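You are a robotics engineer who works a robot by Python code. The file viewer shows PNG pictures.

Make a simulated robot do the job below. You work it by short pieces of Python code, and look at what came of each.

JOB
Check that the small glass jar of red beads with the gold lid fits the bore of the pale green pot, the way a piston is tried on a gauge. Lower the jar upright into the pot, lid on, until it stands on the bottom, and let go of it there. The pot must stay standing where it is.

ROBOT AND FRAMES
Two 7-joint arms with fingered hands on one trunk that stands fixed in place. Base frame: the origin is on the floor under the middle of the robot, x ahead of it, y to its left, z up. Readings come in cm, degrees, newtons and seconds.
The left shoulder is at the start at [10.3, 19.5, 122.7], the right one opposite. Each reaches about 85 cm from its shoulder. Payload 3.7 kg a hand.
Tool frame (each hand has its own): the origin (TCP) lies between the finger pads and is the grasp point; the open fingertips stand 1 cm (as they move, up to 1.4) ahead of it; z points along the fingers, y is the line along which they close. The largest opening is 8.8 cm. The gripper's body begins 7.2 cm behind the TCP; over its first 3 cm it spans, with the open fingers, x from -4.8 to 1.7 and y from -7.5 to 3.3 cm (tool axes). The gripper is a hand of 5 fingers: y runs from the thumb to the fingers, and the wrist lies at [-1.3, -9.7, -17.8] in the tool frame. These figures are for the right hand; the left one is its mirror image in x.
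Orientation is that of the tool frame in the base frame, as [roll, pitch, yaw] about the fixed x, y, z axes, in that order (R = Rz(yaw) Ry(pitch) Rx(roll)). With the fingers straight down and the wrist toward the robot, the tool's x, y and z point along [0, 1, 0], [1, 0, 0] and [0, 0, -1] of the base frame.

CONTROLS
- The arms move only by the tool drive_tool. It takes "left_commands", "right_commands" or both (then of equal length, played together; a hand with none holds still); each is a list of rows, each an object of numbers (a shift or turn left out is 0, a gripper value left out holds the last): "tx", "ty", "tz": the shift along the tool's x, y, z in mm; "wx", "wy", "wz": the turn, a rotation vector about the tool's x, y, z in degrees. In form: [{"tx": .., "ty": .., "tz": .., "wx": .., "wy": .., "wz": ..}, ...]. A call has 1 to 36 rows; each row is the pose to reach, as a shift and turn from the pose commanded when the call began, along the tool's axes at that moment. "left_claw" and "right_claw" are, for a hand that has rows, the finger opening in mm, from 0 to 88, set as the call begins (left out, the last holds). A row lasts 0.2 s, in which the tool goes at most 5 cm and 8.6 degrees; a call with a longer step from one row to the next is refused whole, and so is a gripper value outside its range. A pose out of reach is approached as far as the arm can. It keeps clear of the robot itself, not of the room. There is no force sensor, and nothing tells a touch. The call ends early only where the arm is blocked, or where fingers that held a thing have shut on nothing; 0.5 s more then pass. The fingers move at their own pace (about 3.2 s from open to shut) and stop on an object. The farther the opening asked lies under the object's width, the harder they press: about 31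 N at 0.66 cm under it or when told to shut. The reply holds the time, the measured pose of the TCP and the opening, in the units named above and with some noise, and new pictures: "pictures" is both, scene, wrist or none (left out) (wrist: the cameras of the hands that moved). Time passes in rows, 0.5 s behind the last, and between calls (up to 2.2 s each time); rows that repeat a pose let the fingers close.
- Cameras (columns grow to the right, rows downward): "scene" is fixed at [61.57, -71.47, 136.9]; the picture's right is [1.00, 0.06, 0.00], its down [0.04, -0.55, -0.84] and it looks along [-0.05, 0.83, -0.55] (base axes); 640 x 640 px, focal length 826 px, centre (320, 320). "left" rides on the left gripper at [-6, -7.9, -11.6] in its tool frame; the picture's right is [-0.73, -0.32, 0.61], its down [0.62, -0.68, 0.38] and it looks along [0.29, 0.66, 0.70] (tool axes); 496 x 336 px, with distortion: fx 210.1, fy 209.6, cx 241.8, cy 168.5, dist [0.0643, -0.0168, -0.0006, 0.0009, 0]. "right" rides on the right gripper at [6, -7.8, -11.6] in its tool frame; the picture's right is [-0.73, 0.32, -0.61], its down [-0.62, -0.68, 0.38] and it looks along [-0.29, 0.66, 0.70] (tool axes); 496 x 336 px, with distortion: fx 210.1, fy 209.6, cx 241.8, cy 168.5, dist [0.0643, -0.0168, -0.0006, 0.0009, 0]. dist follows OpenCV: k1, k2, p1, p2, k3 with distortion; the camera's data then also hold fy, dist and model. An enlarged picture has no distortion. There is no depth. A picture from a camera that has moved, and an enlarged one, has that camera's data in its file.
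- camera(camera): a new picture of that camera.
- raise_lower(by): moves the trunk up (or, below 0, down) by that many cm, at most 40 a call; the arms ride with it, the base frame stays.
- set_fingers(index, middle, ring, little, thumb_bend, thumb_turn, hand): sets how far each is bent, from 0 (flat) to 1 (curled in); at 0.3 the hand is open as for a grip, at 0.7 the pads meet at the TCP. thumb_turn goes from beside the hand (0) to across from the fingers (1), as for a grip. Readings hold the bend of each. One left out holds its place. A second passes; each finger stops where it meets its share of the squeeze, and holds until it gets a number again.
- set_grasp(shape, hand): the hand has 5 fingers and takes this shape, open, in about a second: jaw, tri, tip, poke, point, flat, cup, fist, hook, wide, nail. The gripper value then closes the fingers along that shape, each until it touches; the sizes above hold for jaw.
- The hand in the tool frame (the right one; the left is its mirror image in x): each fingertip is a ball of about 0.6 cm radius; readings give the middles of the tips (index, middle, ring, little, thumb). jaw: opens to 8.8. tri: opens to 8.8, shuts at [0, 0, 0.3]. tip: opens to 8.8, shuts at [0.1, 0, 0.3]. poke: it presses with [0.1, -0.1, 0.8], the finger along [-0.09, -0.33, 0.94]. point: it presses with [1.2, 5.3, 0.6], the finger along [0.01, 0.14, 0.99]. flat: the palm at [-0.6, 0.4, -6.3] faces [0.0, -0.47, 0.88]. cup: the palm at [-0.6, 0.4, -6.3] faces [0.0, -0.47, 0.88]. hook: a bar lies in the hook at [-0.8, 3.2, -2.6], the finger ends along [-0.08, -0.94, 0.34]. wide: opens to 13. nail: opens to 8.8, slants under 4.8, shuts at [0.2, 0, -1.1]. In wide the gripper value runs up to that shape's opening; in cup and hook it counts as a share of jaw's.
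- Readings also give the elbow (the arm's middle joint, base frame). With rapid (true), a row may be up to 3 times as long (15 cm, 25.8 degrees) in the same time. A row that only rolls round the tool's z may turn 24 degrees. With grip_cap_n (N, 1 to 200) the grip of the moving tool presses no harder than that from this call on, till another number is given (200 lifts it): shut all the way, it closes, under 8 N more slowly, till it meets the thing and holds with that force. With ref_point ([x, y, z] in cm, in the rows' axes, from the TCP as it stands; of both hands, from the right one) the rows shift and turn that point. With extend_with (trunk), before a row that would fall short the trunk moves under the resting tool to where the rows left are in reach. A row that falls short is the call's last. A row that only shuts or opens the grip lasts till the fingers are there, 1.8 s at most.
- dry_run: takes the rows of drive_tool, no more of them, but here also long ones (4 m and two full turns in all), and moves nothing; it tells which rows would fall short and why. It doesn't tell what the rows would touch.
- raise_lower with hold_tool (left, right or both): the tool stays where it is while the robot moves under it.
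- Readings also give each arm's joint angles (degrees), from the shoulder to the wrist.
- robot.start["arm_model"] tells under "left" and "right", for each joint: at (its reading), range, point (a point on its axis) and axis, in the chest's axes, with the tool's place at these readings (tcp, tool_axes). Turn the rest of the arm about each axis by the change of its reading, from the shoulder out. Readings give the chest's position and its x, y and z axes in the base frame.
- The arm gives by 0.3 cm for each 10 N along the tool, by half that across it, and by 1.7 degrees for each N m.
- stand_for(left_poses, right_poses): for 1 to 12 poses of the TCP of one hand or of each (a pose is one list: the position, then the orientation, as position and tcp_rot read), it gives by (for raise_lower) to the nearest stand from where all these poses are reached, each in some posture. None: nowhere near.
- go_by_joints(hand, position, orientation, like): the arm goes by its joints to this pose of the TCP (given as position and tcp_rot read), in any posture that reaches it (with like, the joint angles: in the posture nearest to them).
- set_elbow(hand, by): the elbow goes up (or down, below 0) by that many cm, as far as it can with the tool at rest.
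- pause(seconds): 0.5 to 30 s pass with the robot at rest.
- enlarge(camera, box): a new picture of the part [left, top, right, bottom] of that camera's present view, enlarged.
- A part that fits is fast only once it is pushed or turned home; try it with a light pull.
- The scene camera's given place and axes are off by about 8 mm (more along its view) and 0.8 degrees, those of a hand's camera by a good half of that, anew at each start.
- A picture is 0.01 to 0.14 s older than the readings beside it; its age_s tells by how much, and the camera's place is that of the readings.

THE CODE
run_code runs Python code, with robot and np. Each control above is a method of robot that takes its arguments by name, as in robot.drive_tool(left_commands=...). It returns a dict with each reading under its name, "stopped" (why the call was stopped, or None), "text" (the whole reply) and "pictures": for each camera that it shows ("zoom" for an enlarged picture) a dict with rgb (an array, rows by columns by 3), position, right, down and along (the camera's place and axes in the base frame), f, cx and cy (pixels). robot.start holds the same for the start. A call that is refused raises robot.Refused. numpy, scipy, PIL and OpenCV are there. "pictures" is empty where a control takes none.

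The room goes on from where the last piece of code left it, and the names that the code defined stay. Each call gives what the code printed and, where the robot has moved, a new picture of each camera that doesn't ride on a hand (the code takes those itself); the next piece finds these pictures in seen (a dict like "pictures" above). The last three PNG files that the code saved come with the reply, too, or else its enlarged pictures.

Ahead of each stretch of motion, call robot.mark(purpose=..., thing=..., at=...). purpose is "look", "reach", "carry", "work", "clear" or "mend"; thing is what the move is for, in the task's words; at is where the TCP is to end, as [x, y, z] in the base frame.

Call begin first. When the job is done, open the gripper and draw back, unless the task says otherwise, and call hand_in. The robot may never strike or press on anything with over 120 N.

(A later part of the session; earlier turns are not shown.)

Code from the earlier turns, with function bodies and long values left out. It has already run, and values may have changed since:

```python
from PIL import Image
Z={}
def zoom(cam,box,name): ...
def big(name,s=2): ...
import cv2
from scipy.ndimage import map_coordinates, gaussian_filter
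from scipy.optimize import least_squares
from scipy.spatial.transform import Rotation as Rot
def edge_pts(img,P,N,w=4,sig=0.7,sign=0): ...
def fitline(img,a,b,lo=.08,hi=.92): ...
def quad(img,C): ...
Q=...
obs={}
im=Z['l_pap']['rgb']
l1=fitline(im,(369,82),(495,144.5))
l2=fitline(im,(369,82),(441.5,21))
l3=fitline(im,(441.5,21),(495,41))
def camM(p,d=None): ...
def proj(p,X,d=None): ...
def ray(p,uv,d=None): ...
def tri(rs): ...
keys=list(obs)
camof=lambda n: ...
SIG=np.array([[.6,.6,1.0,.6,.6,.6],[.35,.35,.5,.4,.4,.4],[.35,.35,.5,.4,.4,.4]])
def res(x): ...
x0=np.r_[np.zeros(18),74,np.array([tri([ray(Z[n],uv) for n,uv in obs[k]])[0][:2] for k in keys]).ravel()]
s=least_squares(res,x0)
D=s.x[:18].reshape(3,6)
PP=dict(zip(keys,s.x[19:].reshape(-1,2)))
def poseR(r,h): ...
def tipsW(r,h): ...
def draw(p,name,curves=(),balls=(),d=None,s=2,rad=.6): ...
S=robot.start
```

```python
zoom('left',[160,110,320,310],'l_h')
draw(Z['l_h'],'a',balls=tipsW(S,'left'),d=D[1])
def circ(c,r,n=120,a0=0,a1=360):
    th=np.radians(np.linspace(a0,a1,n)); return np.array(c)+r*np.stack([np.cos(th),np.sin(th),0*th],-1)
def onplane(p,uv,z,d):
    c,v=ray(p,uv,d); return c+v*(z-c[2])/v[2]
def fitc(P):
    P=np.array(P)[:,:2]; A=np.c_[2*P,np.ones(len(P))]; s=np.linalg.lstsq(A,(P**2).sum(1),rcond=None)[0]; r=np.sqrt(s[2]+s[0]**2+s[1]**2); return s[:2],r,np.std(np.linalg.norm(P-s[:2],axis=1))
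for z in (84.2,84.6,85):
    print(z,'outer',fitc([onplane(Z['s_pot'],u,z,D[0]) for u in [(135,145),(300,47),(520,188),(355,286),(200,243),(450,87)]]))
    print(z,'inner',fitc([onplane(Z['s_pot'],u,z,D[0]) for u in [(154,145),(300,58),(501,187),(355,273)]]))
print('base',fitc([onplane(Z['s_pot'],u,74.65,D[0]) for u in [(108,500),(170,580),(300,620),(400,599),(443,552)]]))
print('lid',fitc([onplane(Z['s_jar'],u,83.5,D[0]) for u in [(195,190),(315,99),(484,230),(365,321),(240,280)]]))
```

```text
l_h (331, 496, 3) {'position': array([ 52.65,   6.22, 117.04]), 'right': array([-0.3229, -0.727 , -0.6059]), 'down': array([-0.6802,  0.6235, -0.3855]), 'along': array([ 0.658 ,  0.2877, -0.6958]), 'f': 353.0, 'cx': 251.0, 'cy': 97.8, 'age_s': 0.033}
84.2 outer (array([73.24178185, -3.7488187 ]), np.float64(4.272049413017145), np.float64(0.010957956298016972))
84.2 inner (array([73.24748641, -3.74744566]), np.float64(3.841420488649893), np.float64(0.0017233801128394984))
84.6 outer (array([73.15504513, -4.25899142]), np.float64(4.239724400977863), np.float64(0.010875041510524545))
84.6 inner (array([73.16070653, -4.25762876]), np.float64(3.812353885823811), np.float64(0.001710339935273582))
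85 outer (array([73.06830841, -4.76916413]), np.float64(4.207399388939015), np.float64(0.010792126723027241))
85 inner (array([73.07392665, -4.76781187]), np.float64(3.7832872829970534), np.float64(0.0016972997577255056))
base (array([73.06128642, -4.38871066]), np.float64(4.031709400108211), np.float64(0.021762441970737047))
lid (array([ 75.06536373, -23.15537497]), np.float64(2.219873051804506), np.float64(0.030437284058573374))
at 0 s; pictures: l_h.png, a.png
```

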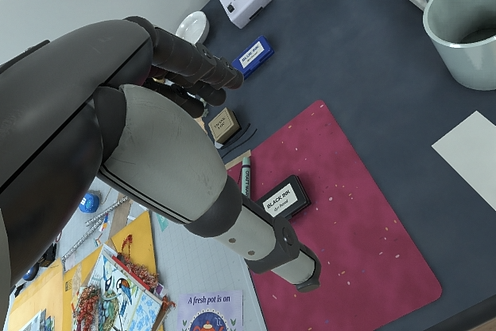

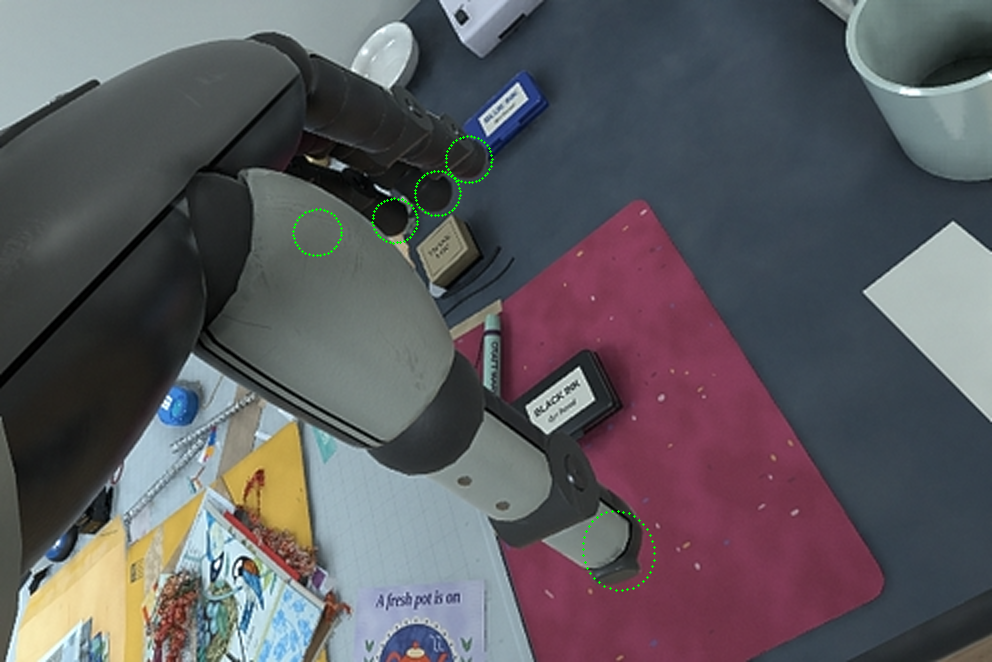

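```python
nomR=np.array([[0.47,4.9,0.17],[-0.92,5.0,0.29],[-2.3,5.0,0.02],[-3.58,4.78,-1.57],[-0.02,-5.03,0.08]])
nomL=nomR*[-1,1,1]
def W(r,h,P): R,t=poseR(r,h); return np.array(P)@R.T+t
tR=W(S,'right',nomR); tL=W(S,'left',nomL)
tipobs=[('s_rh',tR[2],np.array([558,783])/1.5,8),('s_rh',tR[3],np.array([455,685])/1.5,10),('s_lh',tL[4],np.array([127,677])/1.5,4),('s_lh',tL[0],np.array([772,713])/1.5,4),
('r_h',tR[0],np.array([497,152])/2,1.3),('r_h',tR[1],np.array([535,187])/2,1.3),('r_h',tR[2],np.array([580,214])/2,1.5),('r_h',tR[4],np.array([337,569])/2,2.5),
('l_h',tL[0],np.array([467,158])/2,1.3),('l_h',tL[1],np.array([434,192])/2,1.3),('l_h',tL[2],np.array([388,216])/2,1.5),('l_h',tL[4],np.array([606,541])/2,2.5)]
def circ_edges(p,c,r,d,a0=0,a1=360,n=60,w=4,sign=0):
    C=circ(c,r,n,a0,a1); C2=circ(c,r,n,a0+.5,a1+.5); C3=circ(c,r+.05,n,a0,a1)
    u=proj(p,C,d); t=proj(p,C2,d)-u; t/=np.linalg.norm(t,axis=1)[:,None]; N=np.c_[-t[:,1],t[:,0]]
    N*=np.sign(((proj(p,C3,d)-u)*N).sum(1))[:,None]
    E,st=edge_pts(p['rgb'],u-.5,N,w=w,sign=sign); return E+.5
def planes(p,E,z,d):
    R,c=camM(p,d); v=np.c_[(E[:,0]-p['cx'])/p['f'],(E[:,1]-p['cy'])/p['f'],np.ones(len(E))]@R.T
    return c+v*((z-c[2])/v[:,2])[:,None]
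g=np.array([73.13,-4.39,84.7,3.8, 75.07,-23.2,83.55,2.2])
for it in range(2):
    ed=[(n,0,circ_edges(Z[n],g[:3],g[3],D[camof(n)],w=(6 if n[0]=='s' else 3),sign=1)) for n in ('s_pot','l_pot','r_pot')]
    def res2(x):
        r=[res(x[:-8])]; D=x[:18].reshape(3,6); g=x[-8:]
        for n,X,uv,sg in tipobs: r.append((proj(Z[n],X,D[camof(n)])[0]-uv)/sg)
        for n,k,E in ed:
            q=g[4*k:4*k+4]; P=planes(Z[n],E,q[2],D[camof(n)]); r.append((np.linalg.norm(P[:,:2]-q[:2],axis=1)-q[3])/(.05 if n[0]=='s' else .15))
        for n,uv,sg in [('s_jar',(340,208),3),('r_jar',(277,130),1)]: r.append((proj(Z[n],g[4:7],D[camof(n)])[0]-uv)/sg)
        r.append([g[7]-2.2])
        return np.concatenate(r)
    s2=least_squares(res2,np.r_[s.x,g],loss='soft_l1',f_scale=2); D=s2.x[:18].reshape(3,6); g=s2.x[-8:]; zt=s2.x[18]
print(D.round(2),zt,g.round(2))
cov=np.linalg.pinv(s2.jac.T@s2.jac); print(np.sqrt(np.diag(cov))[[18,*range(-8,0)]].round(2))
for n,X,uv,sg in tipobs: print(n,(proj(Z[n],X,D[camof(n)])[0]-uv).round(1))
pc=g[:3];jc=g[4:7]
cv=[circ(pc,g[3]),circ(pc,4.23),circ([*pc[:2],zt],4.1)]
draw(Z['s_pot'],'a',cv,d=D[0],s=1.5)
draw(Z['l_pot'],'b',cv+[circ([*pc[:2],zt+.6],g[3],60)],d=D[1],s=2.5)
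cj=[circ(jc,2.2),circ(jc-[0,0,1.5],2.25),circ([*jc[:2],zt+.3],2.65),circ([*jc[:2],zt+5.5],2.65)]
draw(Z['s_jar'],'c',cj,d=D[0],s=1.5)
```

```text
[[ 0.06 -0.35  0.18  0.74  0.12 -0.59]
 [ 0.14  0.22 -0.71 -0.03 -0.37  0.33]
 [ 0.26  0.5   0.49  0.19  0.14 -0.2 ]] 75.00010088188124 [ 72.89  -4.44  84.96   3.8   74.86 -23.3   83.91   2.2 ]
code10:30: RuntimeWarning: invalid value encountered in sqrt
  cov=np.linalg.pinv(s2.jac.T@s2.jac); print(np.sqrt(np.diag(cov))[[18,*range(-8,0)]].round(2))
[0.13 0.08 0.07 0.1  0.01 0.12 0.08 0.12 1.  ]
s_rh [3.5 1.3]
s_rh [-0.9  4. ]
s_lh [-1.3 -5.6]
s_lh [-0.9 -2.5]
r_h [0.5 0.6]
r_h [-0.4  0.2]
r_h [-1.1  1.2]
r_h [ 0.9 -1.7]
l_h [-0.3  0.2]
l_h [-0.8 -0.8]
l_h [1.7 1. ]
l_h [ 0.3 -0.9]
at 0 s; pictures: a.png, b.png, c.png
```

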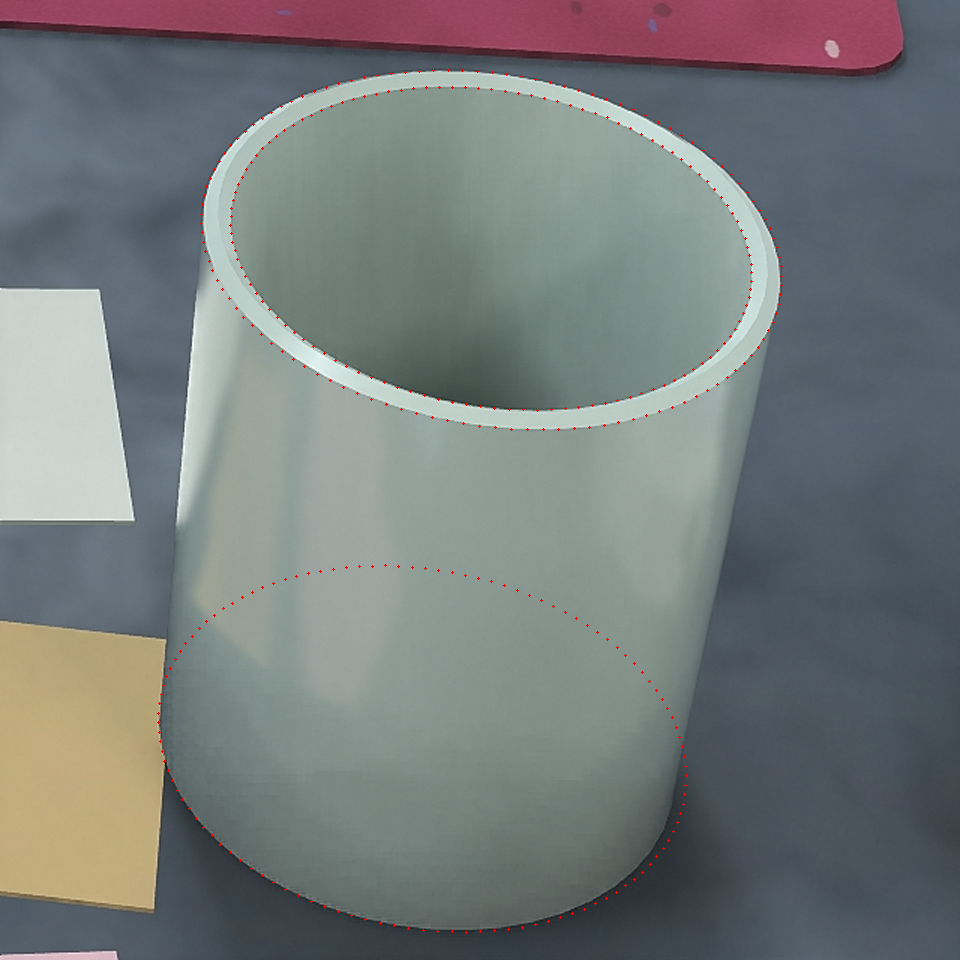

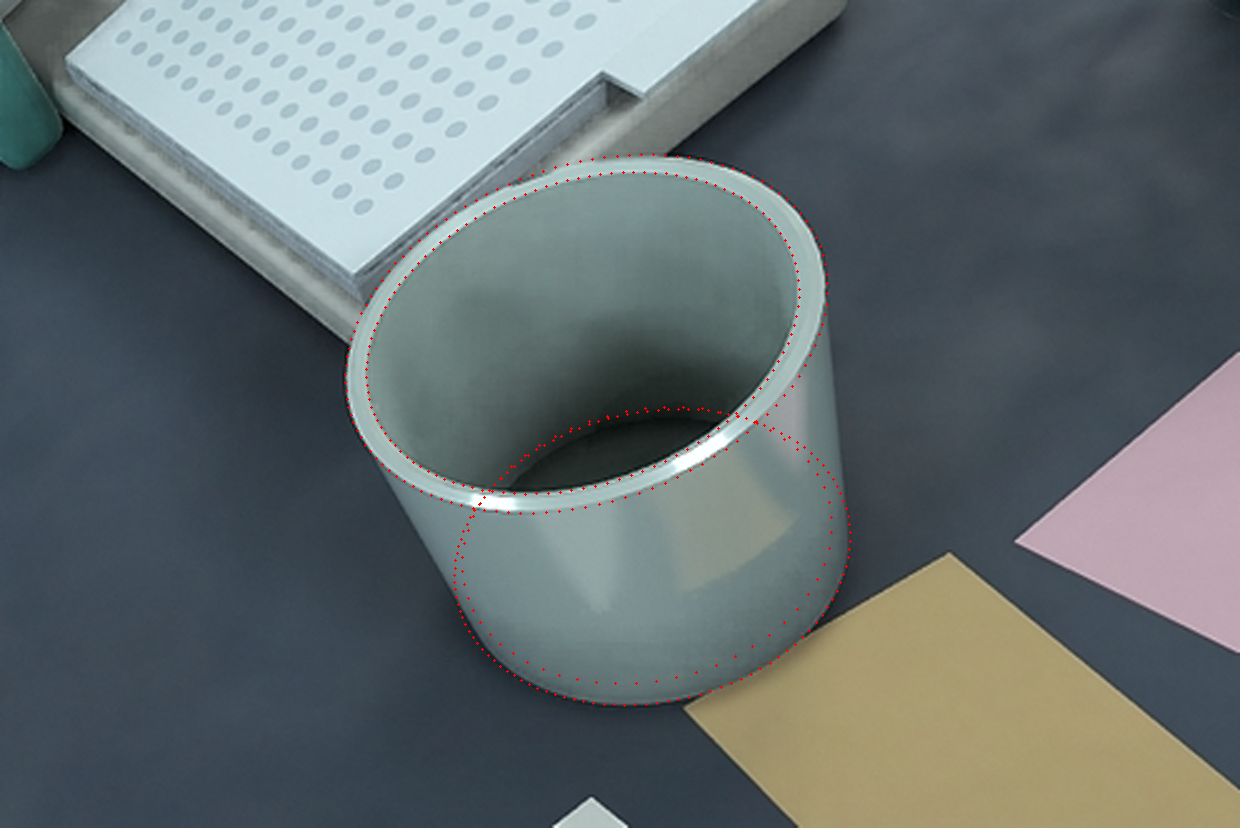

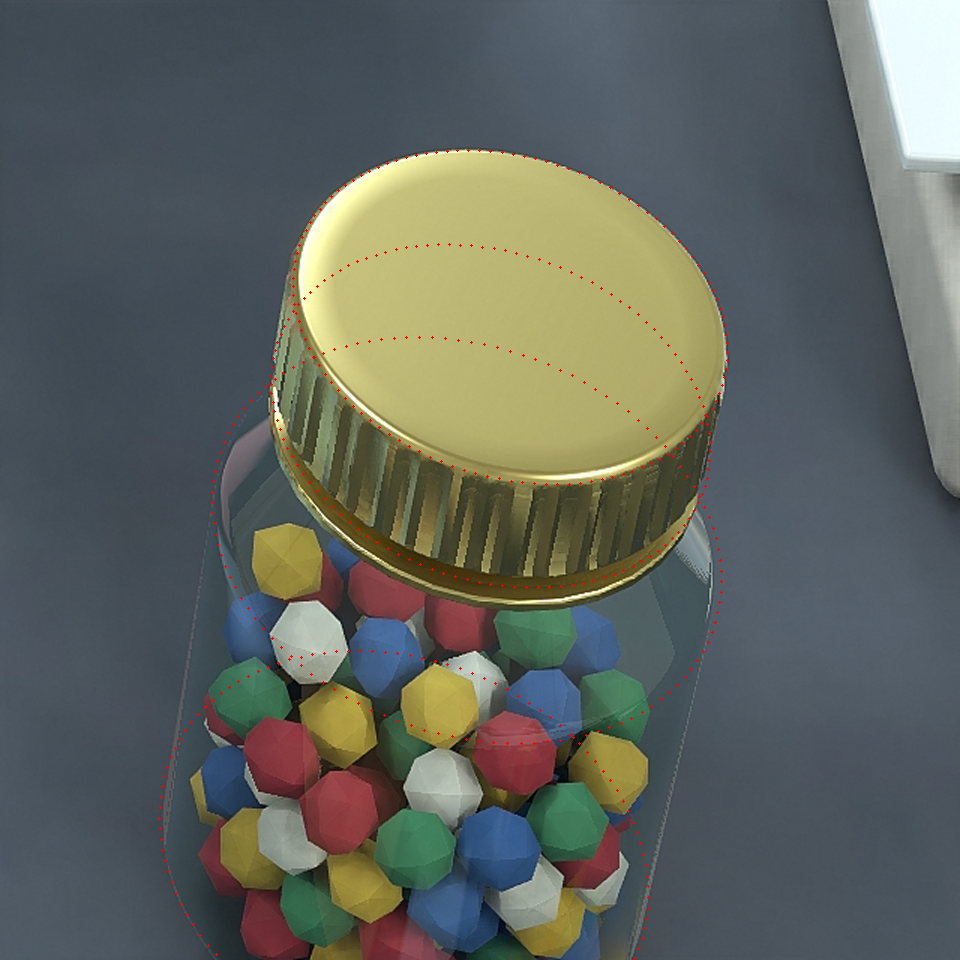

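```python
R0,t0=poseR(S,'right')
Rl,tl=poseR(S,'left')
for nm,uv,x in [('iMCP',(632,268),-.9),('iPIP',(704,520),-1.35),('iDIP',(747,648),-1.1),('itip',(772,713),-.45),('mPIP',(815,462),.2),('mDIP',(815,616),.3),('tMCP',(225,400),0),('tIP',(153,584),-.65),('ttip',(127,677),0)]:
    c,v=ray(Z['s_lh'],np.array(uv)/1.5,D[0]); c=(c-tl)@Rl; v=v@Rl; print(nm,(c+v*(x-c[0])/v[0]).round(2))
cmd={'R':Rot.from_euler('xyz',[-179.95,0,90.08],degrees=True).as_matrix(),'t':t0.copy()}
def rows_for(P):
    return [dict(zip(('tx','ty','tz'),map(float,(np.array(p)-cmd['t'])@cmd['R']*10))) for p in P]
r=robot.dry_run(right_commands=rows_for([[60,-26,103],[74.86,-23.5,88],[74.86,-23.5,83.7],[74.86,-23.5,96],[72.9,-4.6,96],[72.9,-4.6,84]]))
print(r['text'])
```

```text
iMCP [-0.9   2.41 -6.67]
iPIP [-1.35  3.67 -3.08]
iDIP [-1.1   4.45 -1.03]
itip [-0.45  4.92  0.24]
mPIP [ 0.2   5.33 -3.49]
mDIP [ 0.3   5.51 -1.05]
tMCP [ 0.   -3.55 -4.2 ]
tIP [-0.65 -4.56 -1.53]
ttip [ 0.   -5.    0.21]
every row is in reach
right fingertips at the last pose, as now bent (base frame): [[77.8, -4.0, 83.9], [77.9, -5.4, 83.8], [77.9, -6.8, 84.1], [77.7, -8.1, 85.7], [67.9, -4.6, 84.0]]
at 0 s; pictures: scene
```

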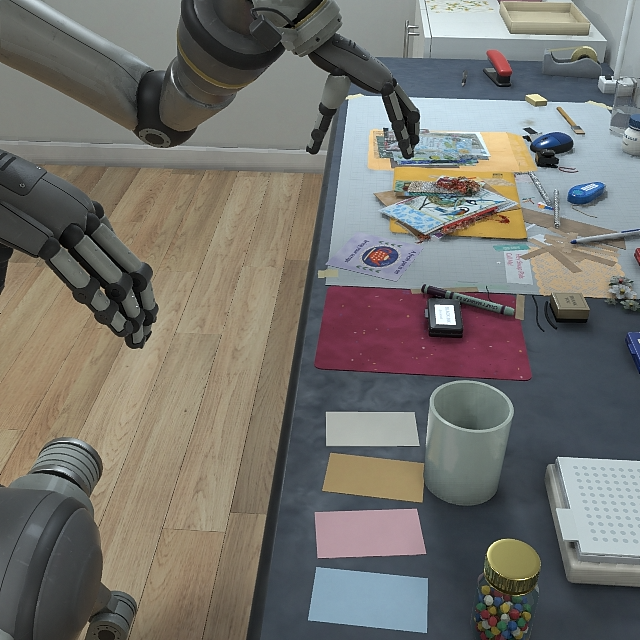

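```python
robot.mark(purpose='reach',thing='small glass jar of beads with the gold lid',at=[74.9,-23.5,83.7])
r=robot.set_grasp(shape='tip',hand='right'); print(r['text'])
zoom('scene',[0,180,200,380],'s_rh2')
```

```text
time_s: 0.9
left_position: [60.5, 12.11, 105.46]
left_tcp_rot: [-179.9, 0.0, 90.0]
left_opening: 8.75
left_shape: jaw
left_bend: [0.3, 0.3, 0.3, 0.3, 0.3, 0.97]
left_fingertips: [[-0.41, 4.87, 0.14], [0.92, 4.91, 0.31], [2.32, 4.97, 0.06], [3.58, 4.8, -1.61], [0.05, -5.01, 0.04]]
left_joint angles: [56.8, 21.5, -30.1, 111.6, 24.6, -107.7, 36.6]
left_elbow: [35.17, 30.59, 102.66]
right_position: [43.07, -28.9, 109.55]
right_tcp_rot: [-179.9, 0.0, 90.1]
right_opening: 8.8
right_shape: tip
right_bend: [0.31, 0.9, 0.92, 0.92, 0.3, 0.97]
right_fingertips: [[0.09, 4.86, 0.2], [-0.68, -0.3, -3.44], [-2.13, -0.6, -4.22], [-3.09, -0.72, -4.69], [-0.02, -5.06, 0.09]]
right_joint angles: [17.2, 116.4, -7.3, 143.5, 70.7, -48.4, 66.4]
right_elbow: [11.4, -49.57, 137.18]
trunk travel left (down, up): [-24.6, 17.0]
chest position: [8.31, 0.03, 123.09]
chest axes: [[0.9842, 0.0, -0.1768], [0.0, 1.0, 0.0], [0.1768, 0.0, 0.9842]]
s_rh2 (640, 640, 3) {'position': array([ 61.57, -71.47, 136.9 ]), 'right': array([0.9979, 0.0649, 0.    ]), 'down': array([ 0.0357, -0.5483, -0.8355]), 'along': array([-0.0542,  0.8337, -0.5495]), 'f': 2643.3, 'cx': 1024.0, 'cy': 448.0, 'age_s': 0.114}
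at 1 s; pictures: scene, s_rh2.png
```

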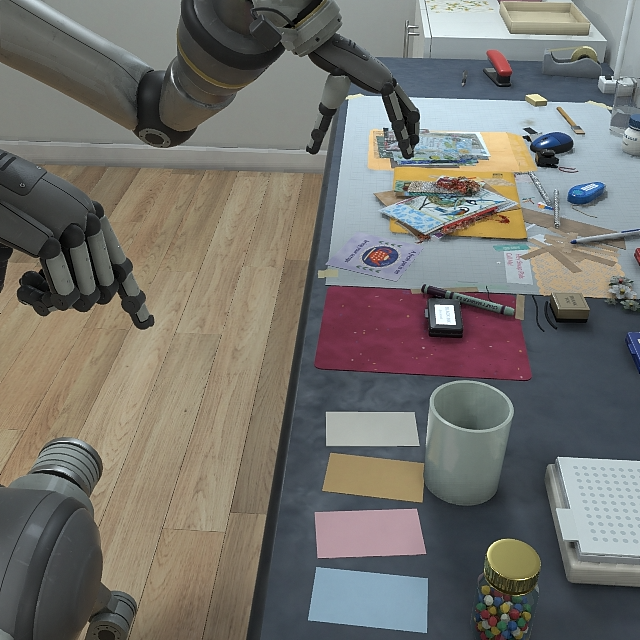

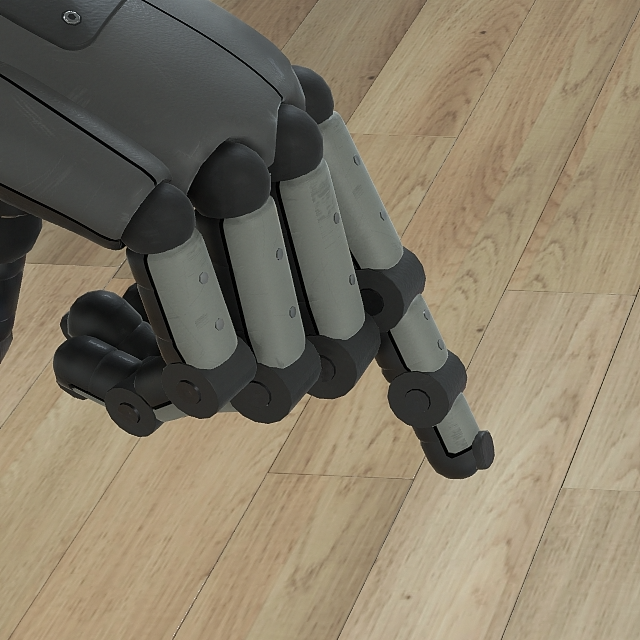

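```python
S1=r
def smooth(n):
    u=np.arange(1,n+1)/n; return u*u*(3-2*u)
def bez(C,n):
    from math import comb
    C=np.array(C,float); k=len(C)-1; u=np.linspace(0,1,400)
    P=sum(comb(k,i)*((1-u)**(k-i)*u**i)[:,None]*C[i] for i in range(k+1))
    L=np.r_[0,np.cumsum(np.linalg.norm(np.diff(P,axis=0),axis=1))]
    return np.stack([np.interp(smooth(n)*L[-1],L,P[:,i]) for i in range(3)],-1)
def show(r): print(r['stopped'],{k:v for k,v in r.items() if k.startswith('right_') or k in('time_s','left_position','chest position')})
def drive(P,**kw):
    r=robot.drive_tool(right_commands=rows_for(P),**kw); cmd['t']=np.array(P[-1],float); show(r); return r
P=bez([cmd['t'],[60,-26,106],[74.92,-23.35,100],[74.92,-23.35,87]],15)
print(np.linalg.norm(np.diff(P,axis=0),axis=1).max())
S2=drive(P,right_claw=60)
zoom('scene',[440,460,590,610],'s_pre')
zoom('right',[130,130,310,300],'r_pre')
zoom('right',[0,0,496,336],'r_pre_w')
cj=[circ(jc,2.2),circ(jc-[0,0,1.75],2.28),circ([*jc[:2],zt+.3],2.6)]
draw(Z['s_pre'],'a',cj,balls=tipsW(S2,'right')[[0,4]],d=D[0],s=1.5)
draw(Z['r_pre'],'b',cj,balls=tipsW(S2,'right')[[0,4]],d=D[2],s=2.5)
draw(Z['r_pre_w'],'c',cj+cv+[np.array([[*v,zt] for v in s2.x[19:-8].reshape(-1,2)[:-1]])],d=D[2],s=2.5)
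```

```text
4.25299316721875
None {'time_s': 5.1, 'left_position': [60.5, 12.09, 105.47], 'right_position': [74.9, -23.36, 86.93], 'right_tcp_rot': [-179.8, 0.0, 90.1], 'right_opening': 5.91, 'right_shape': 'tip', 'right_bend': [0.42, 0.93, 0.95, 0.96, 0.42, 1.0], 'right_fingertips': [[0.07, 3.63, 0.22], [-0.65, -0.24, -3.92], [-2.07, -0.6, -4.7], [-3.04, -0.69, -5.13], [-0.09, -3.68, 0.21]], 'right_joint angles': [60.4, 25.9, -41.6, 61.3, 33.5, -58.9, 21.4], 'right_elbow': [35.24, -32.13, 104.82], 'chest position': [8.22, -0.12, 123.11]}
s_pre (640, 640, 3) {'position': array([ 61.57, -71.47, 136.9 ]), 'right': array([0.9979, 0.0649, 0.    ]), 'down': array([ 0.0357, -0.5483, -0.8355]), 'along': array([-0.0542,  0.8337, -0.5495]), 'f': 3524.4, 'cx': -512.0, 'cy': -597.3, 'age_s': 0.098}
r_pre (331, 496, 3) {'position': array([ 67.05, -17.31,  98.61]), 'right': array([ 0.3253, -0.7256,  0.6063]), 'down': array([-0.6809, -0.6247, -0.3823]), 'along': array([ 0.6562, -0.2884, -0.6973]), 'f': 414.8, 'cx': 289.7, 'cy': 75.8, 'age_s': 0.034}
r_pre_w (331, 496, 3) {'position': array([ 67.05, -17.31,  98.61]), 'right': array([ 0.3253, -0.7256,  0.6063]), 'down': array([-0.6809, -0.6247, -0.3823]), 'along': array([ 0.6562, -0.2884, -0.6973]), 'f': 213.1, 'cx': 246.5, 'cy': 165.5, 'age_s': 0.034}
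at 5 s; pictures: scene, a.png, b.png, c.png
```

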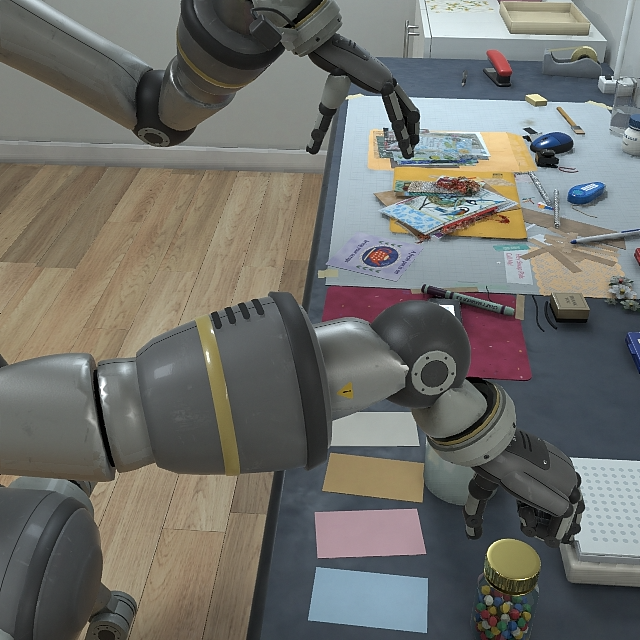

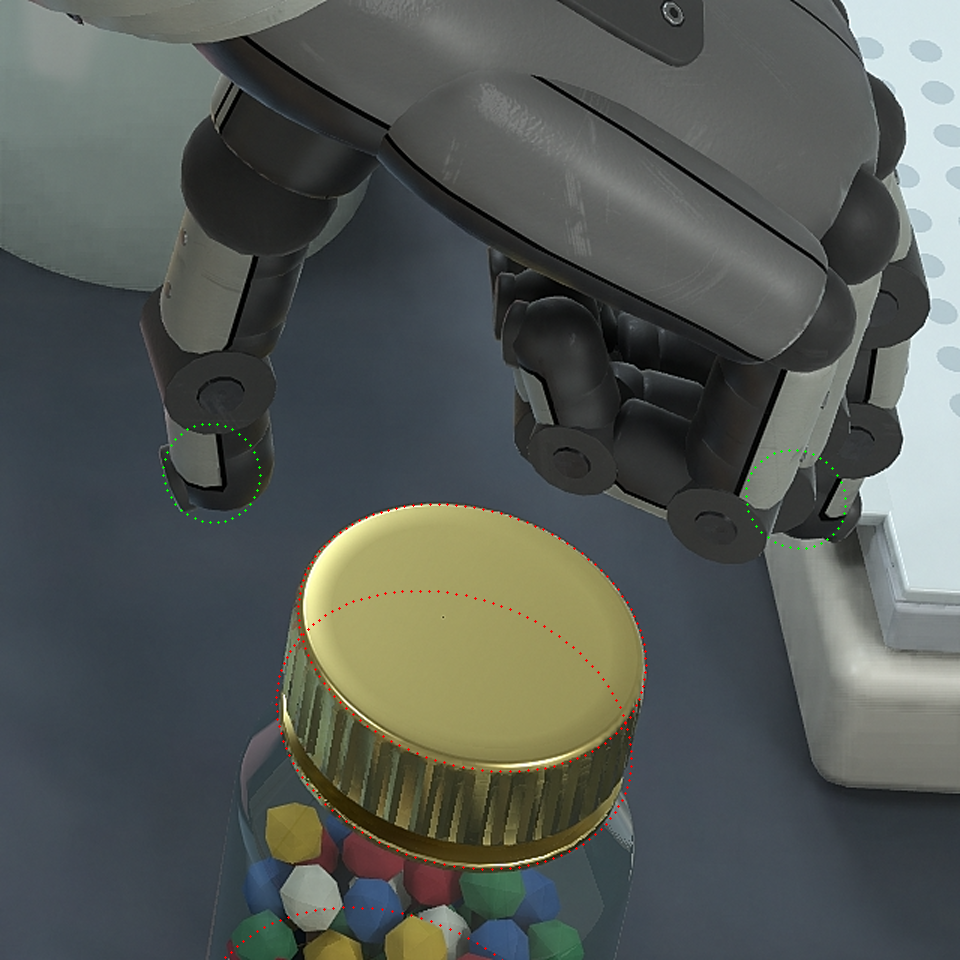

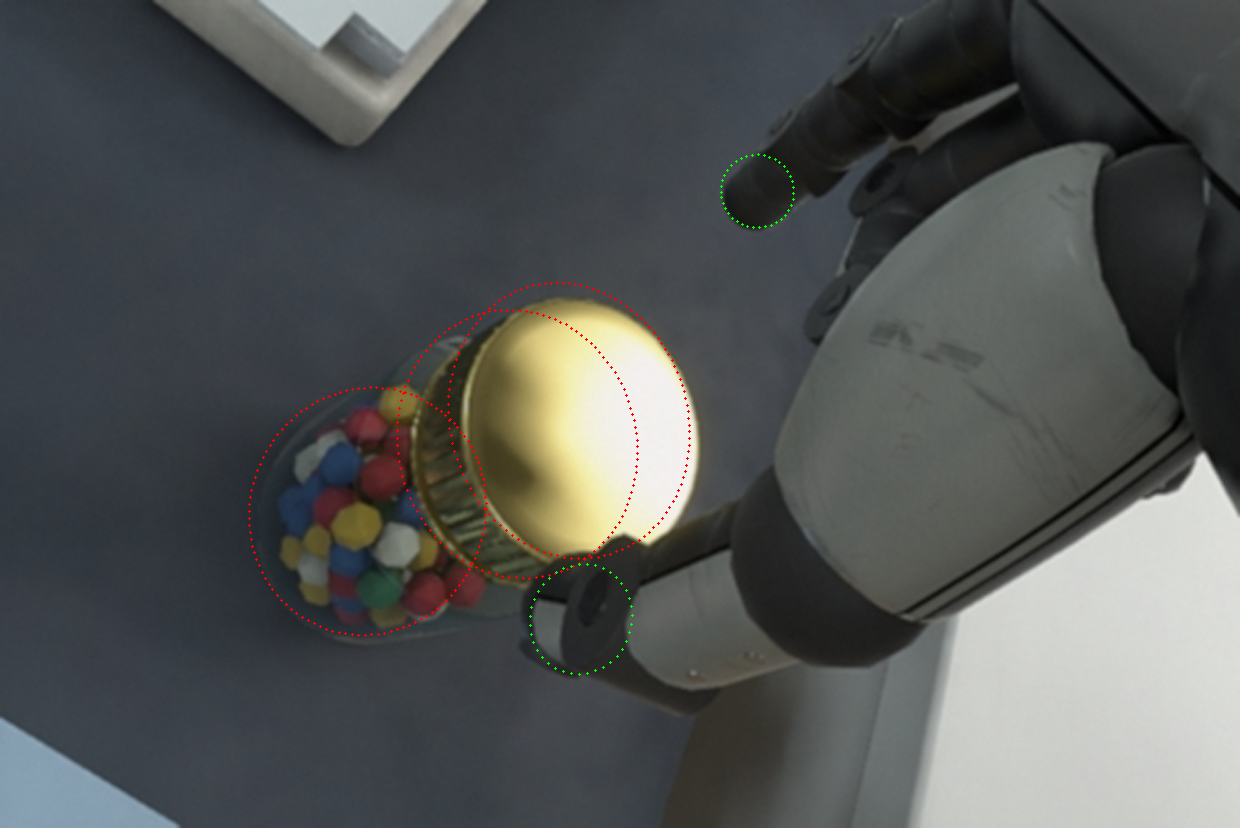

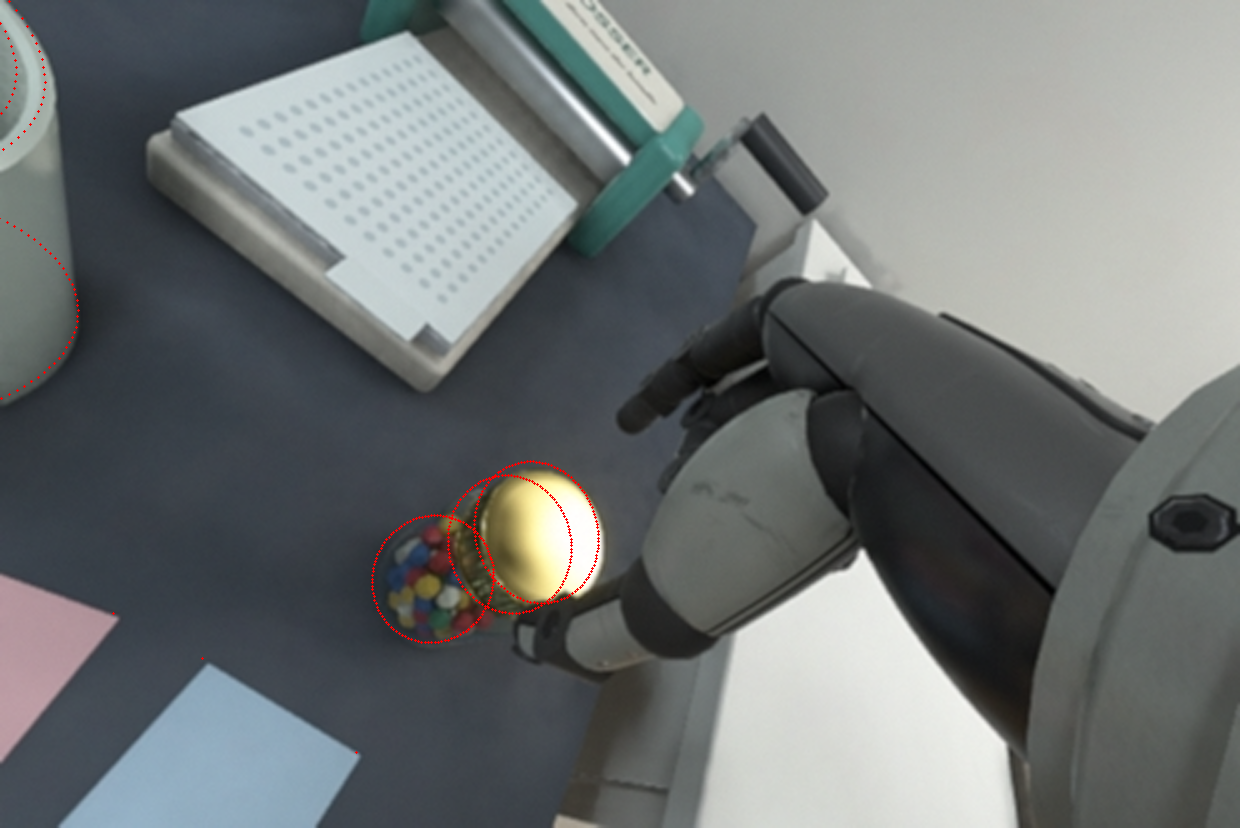

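```python
zoom('right',[0,215,165,336],'r_pre_p')
p=Z['r_pre_p']; PP=dict(zip(keys,s2.x[19:-8].reshape(-1,2)))
def corner_from(p,k,d,off):
    nm=k[0]; i=int(k[1]); u=lambda j:proj(p,[*PP[nm+str(j%4)],zt],d)[0]-.5+off
    x=np.cross(fitline(p['rgb'],u(i),u(i-1),.05,.45),fitline(p['rgb'],u(i),u(i+1),.05,.45)); return x[:2]/x[2]+.5
for k in ('p2','b1','b2'):
    o=corner_from(p,k,D[2],np.array([2,3.])); pr=proj(p,[*PP[k],zt],D[2])[0]
    o=corner_from(p,k,D[2],o-pr); print(k,o,o-pr)
    obs[k]=[a for a in obs[k] if a[0]!='r_pre_p']+[('r_pre_p',o)]
t2=tipsW(S2,'right'); t1=tipsW(S1,'right')
tipobs2=tipobs+[('s_rh2',t1[0],np.array([455,448]),4),('s_pre',t2[4],np.array([221,462])/1.5,4),('s_pre',t2[0],np.array([812,492])/1.5,5),('r_pre',t2[0],np.array([757,196])/2.5,1.5),('r_pre',t2[4],np.array([577,615])/2.5,3)]
lidE=[('s_jar',np.array([(300,258),(330,200),(400,158),(472,149),(600,185),(690,260),(726,350),(690,440),(620,478),(540,484),(440,458),(360,404),(310,335)])/1.5),
('r_pre',np.array([(463,410),(475,358),(510,315),(570,298),(640,322),(685,378),(700,445),(690,505),(665,540),(530,552),(490,510),(468,460)])/2.5)]
keys2=[k for k in keys if k!='t1']
def viewof(n): return 3 if n.startswith('r_pre') else camof(n)
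def unpack(x):
    D=x[:18].reshape(3,6); N=x[18:36].reshape(3,6); DV=[D[0],D[1]+N[0],D[2]+N[1],D[2]+N[2]]
    return D,N,DV,x[36],x[37:45],x[45:].reshape(-1,2)
def res3(x):
    D,N,DV,zt,g,P=unpack(x); r=[(D/SIG).ravel(),(N/[.05,.05,.05,.08,.08,.08]).ravel()]
    for k,pp in zip(keys2,P):
        for n,uv in obs[k]: r.append((proj(Z[n],[*pp,zt],DV[viewof(n)])[0]-uv)/(0.7 if n[0]=='s' else .5))
    for n,X,uv,sg in tipobs2: r.append((proj(Z[n],X,D[camof(n)])[0]-uv)/sg)
    for n,k,E in ed+[(n,1,E) for n,E in lidE]:
        q=g[4*k:4*k+4]; Pp=planes(Z[n],E,q[2],DV[viewof(n)]); r.append((np.linalg.norm(Pp[:,:2]-q[:2],axis=1)-q[3])/(.05 if n[0]=='s' or k==1 else .15))
    r.append((proj(Z['r_jar'],g[4:7],DV[2])[0]-(277,130))/1.5)
    return np.concatenate(r)
s3=least_squares(res3,np.r_[D.ravel(),np.zeros(18),zt,g,np.array([PP[k] for k in keys2]).ravel()],loss='soft_l1',f_scale=2)
D,N,DV,zt,g,_=unpack(s3.x); print(D.round(2),N.round(2),zt,g.round(2),np.sqrt(np.diag(np.linalg.inv(s3.jac.T@s3.jac)))[36:45].round(2))
for n,X,uv,sg in tipobs2: print(n,(proj(Z[n],X,D[camof(n)])[0]-uv).round(1))
pc=g[:3];jc=g[4:7]
cj=[circ(jc,g[7]),circ(jc-[0,0,1.75],2.25),circ([*jc[:2],zt+.3],2.6)]
draw(Z['s_pre'],'a',cj,balls=tipsW(S2,'right')[[0,4]],d=D[0],s=1.5)
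draw(Z['r_pre'],'b',cj,balls=tipsW(S2,'right')[[0,4]],d=DV[3],s=2.5)
draw(Z['l_jar'],'c',cj,d=DV[1],s=2.5)
```

```text
r_pre_p (331, 496, 3) {'position': array([ 67.05, -17.31,  98.61]), 'right': array([ 0.3253, -0.7256,  0.6063]), 'down': array([-0.6809, -0.6247, -0.3823]), 'along': array([ 0.6562, -0.2884, -0.6973]), 'f': 590.6, 'cx': 675.5, 'cy': -125.0, 'age_s': 0.034}
p2 [124.37421991 101.02184466] [6.56354568 4.93987061]
b1 [222.96249607 151.08939743] [5.82253975 4.37810005]
b2 [391.73697841 253.54861818] [3.70223613 2.90703775]
[[-0.01 -0.26  0.2   0.78  0.15 -0.45]
 [ 0.1   0.26 -0.68  0.09 -0.19  0.34]
 [ 0.27  0.39  0.39 -0.07  0.11 -0.19]] [[ 0.02  0.01 -0.01  0.01  0.01  0.02]
 [ 0.02 -0.   -0.    0.02  0.05 -0.01]
 [-0.02 -0.02 -0.01  0.01 -0.04 -0.  ]] 75.03497275406066 [ 72.83  -4.54  84.96   3.79  74.74 -23.48  84.02   2.18] [0.08 0.05 0.06 0.07 0.01 0.05 0.05 0.06 0.01]
s_rh [ 7.5 -0.9]
s_rh [3.1 1.5]
s_lh [-2.2 -6.6]
s_lh [-1.6 -4.6]
r_h [0.4 1.2]
r_h [-0.6  0.6]
r_h [-1.4  1.5]
r_h [ 1.5 -2.1]
l_h [-0.6  0.2]
l_h [-1.2 -0.7]
l_h [1.2 1.1]
l_h [ 0.7 -0.8]
s_rh2 [3.  1.1]
s_pre [-1.5  4.3]
s_pre [-6.   0.5]
r_pre [ 0.  -1.2]
r_pre [2.2 1.3]
at 5 s; pictures: a.png, b.png, c.png
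```

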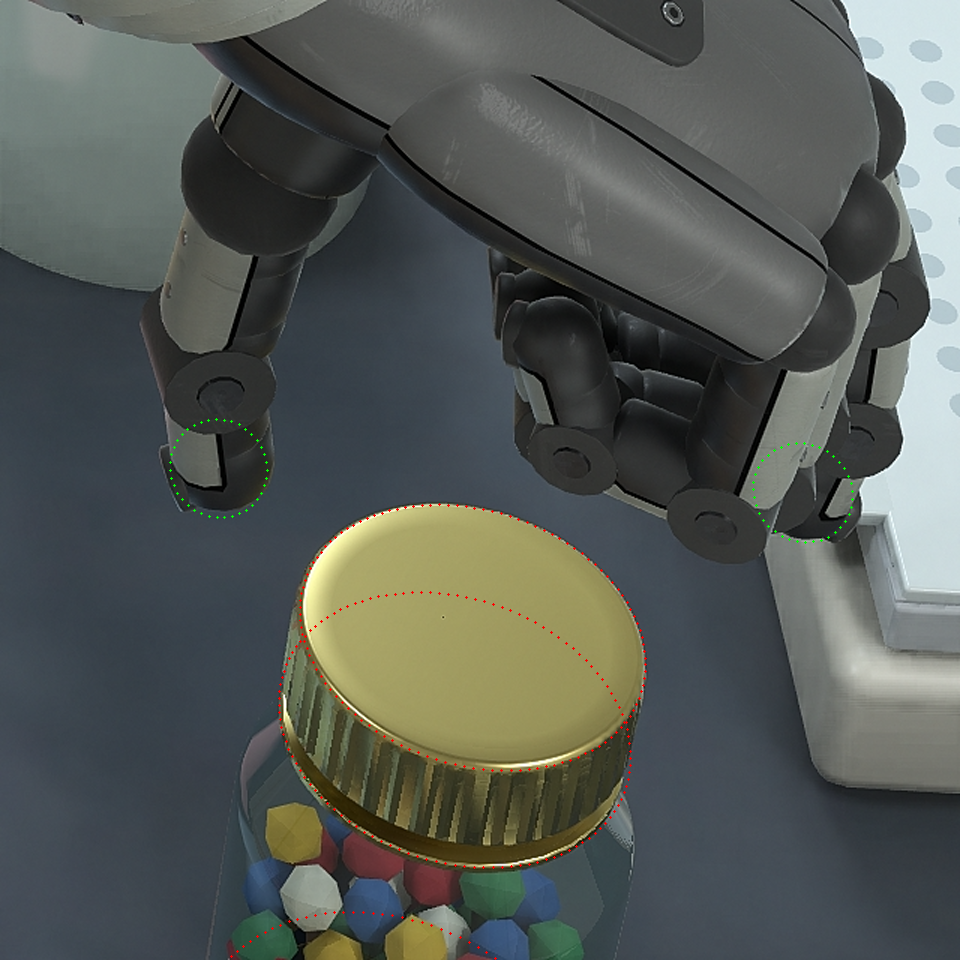

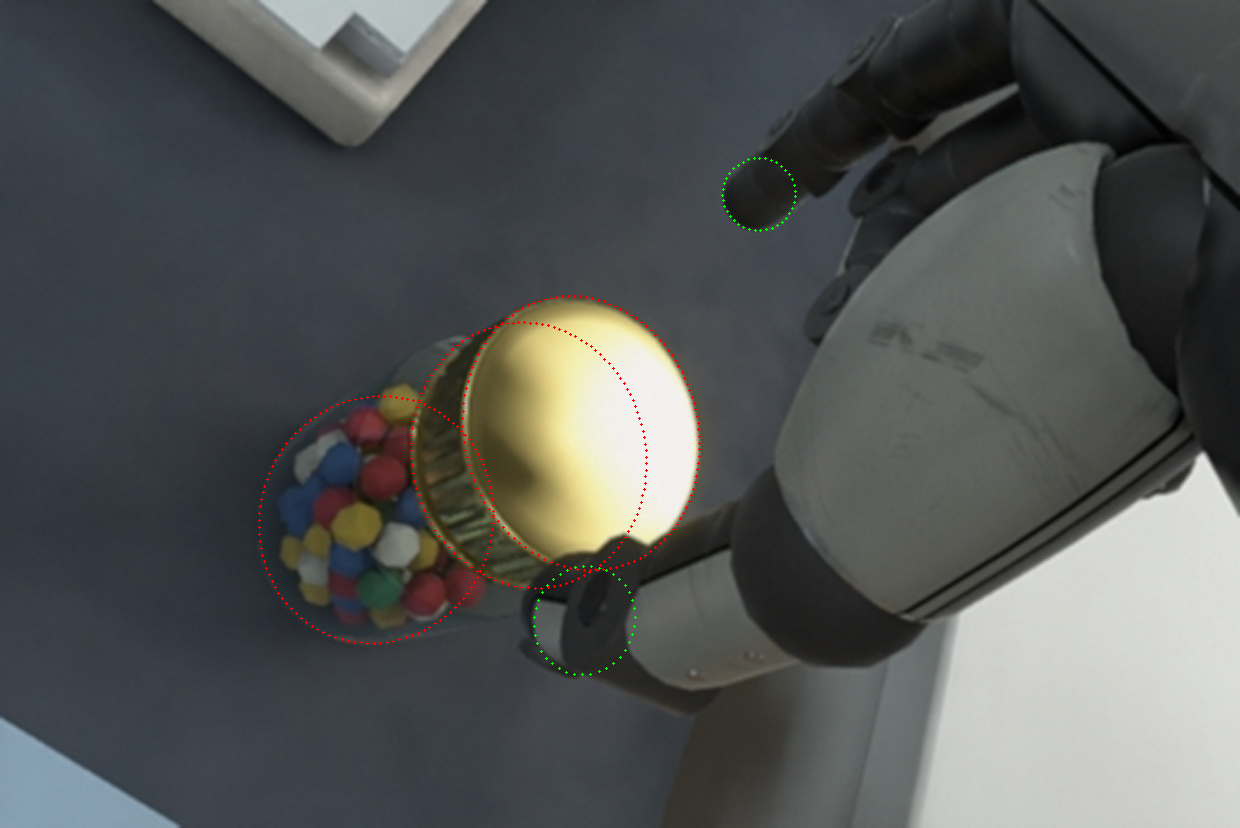

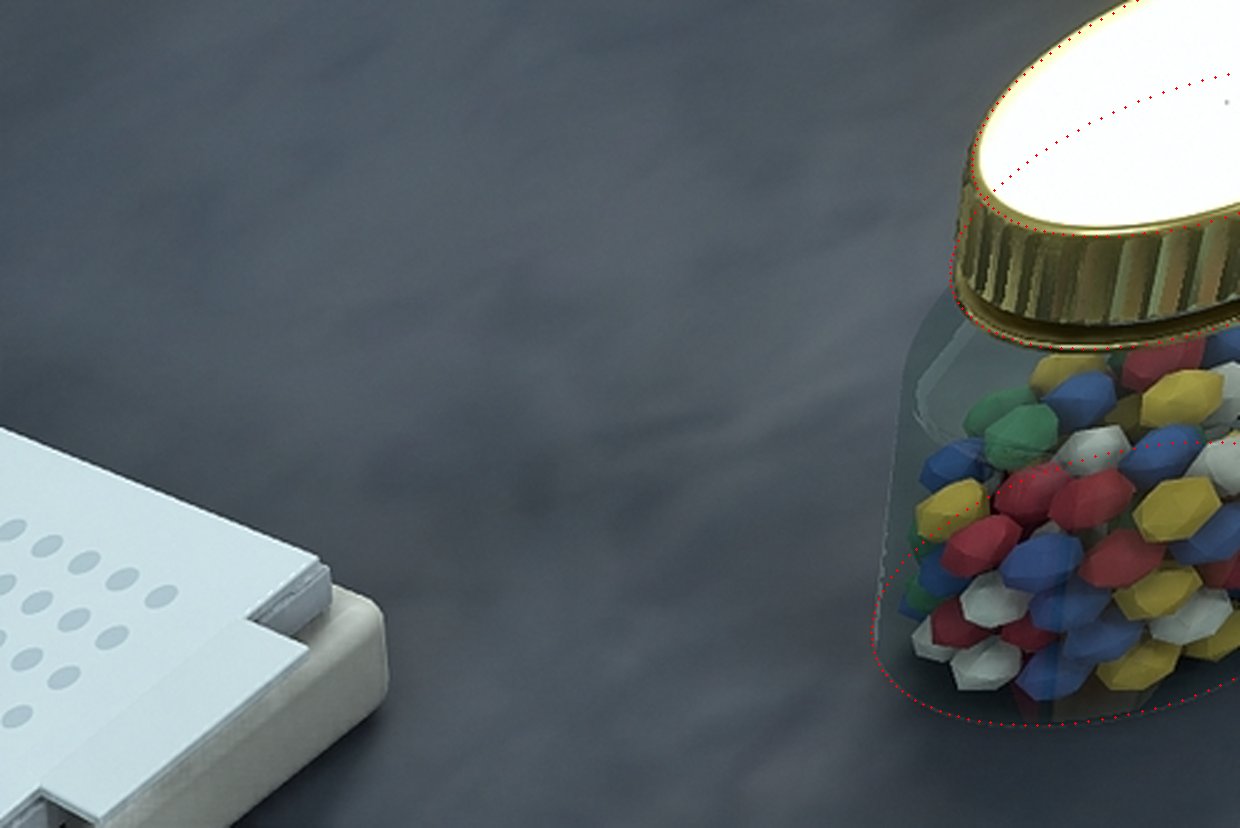

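```python
Rr,tr=poseR(S2,'right')
for nm,uv,x in [('tIP',(221,392),-.72),('ttip',(221,462),-.05),('iDIP',(858,441),-.55),('itip',(812,492),.07),('iPIP',(882,302),-.55),('tnail',(160,455),-.05),('inail',(860,510),.07)]:
    c,v=ray(Z['s_pre'],np.array(uv)/1.5,D[0]); c=(c-tr)@Rr; v=v@Rr; print(nm,(c+v*(x-c[0])/v[0]).round(2))
p=zoom('left',[345,88,420,150],'l_pot2')
q=dict(p); q['rgb']=(255*(p['rgb']/255.)**.55).astype(np.uint8)
draw(q,'a',[],d=DV[1],s=2.5)
draw(q,'b',[circ(pc,g[3]),circ([*pc[:2],zt+.45],3.6,60),circ([*pc[:2],zt],4.0,60,90,220)],d=DV[1],s=2.5)
```

```text
tIP [-0.72 -3.93 -1.78]
ttip [-0.05 -3.66  0.14]
iDIP [-0.55  3.91 -1.38]
itip [0.07 3.74 0.2 ]
iPIP [-0.55  3.79 -3.75]
tnail [-0.05 -4.43  0.07]
inail [0.07 4.38 0.47]
l_pot2 (331, 496, 3) {'position': array([ 52.65,   6.22, 117.05]), 'right': array([-0.3229, -0.7269, -0.606 ]), 'down': array([-0.6801,  0.6235, -0.3856]), 'along': array([ 0.6581,  0.2877, -0.6957]), 'f': 1139.2, 'cx': -490.5, 'cy': 427.1, 'age_s': 0.047}
at 5 s; pictures: l_pot2.png, a.png, b.png
```

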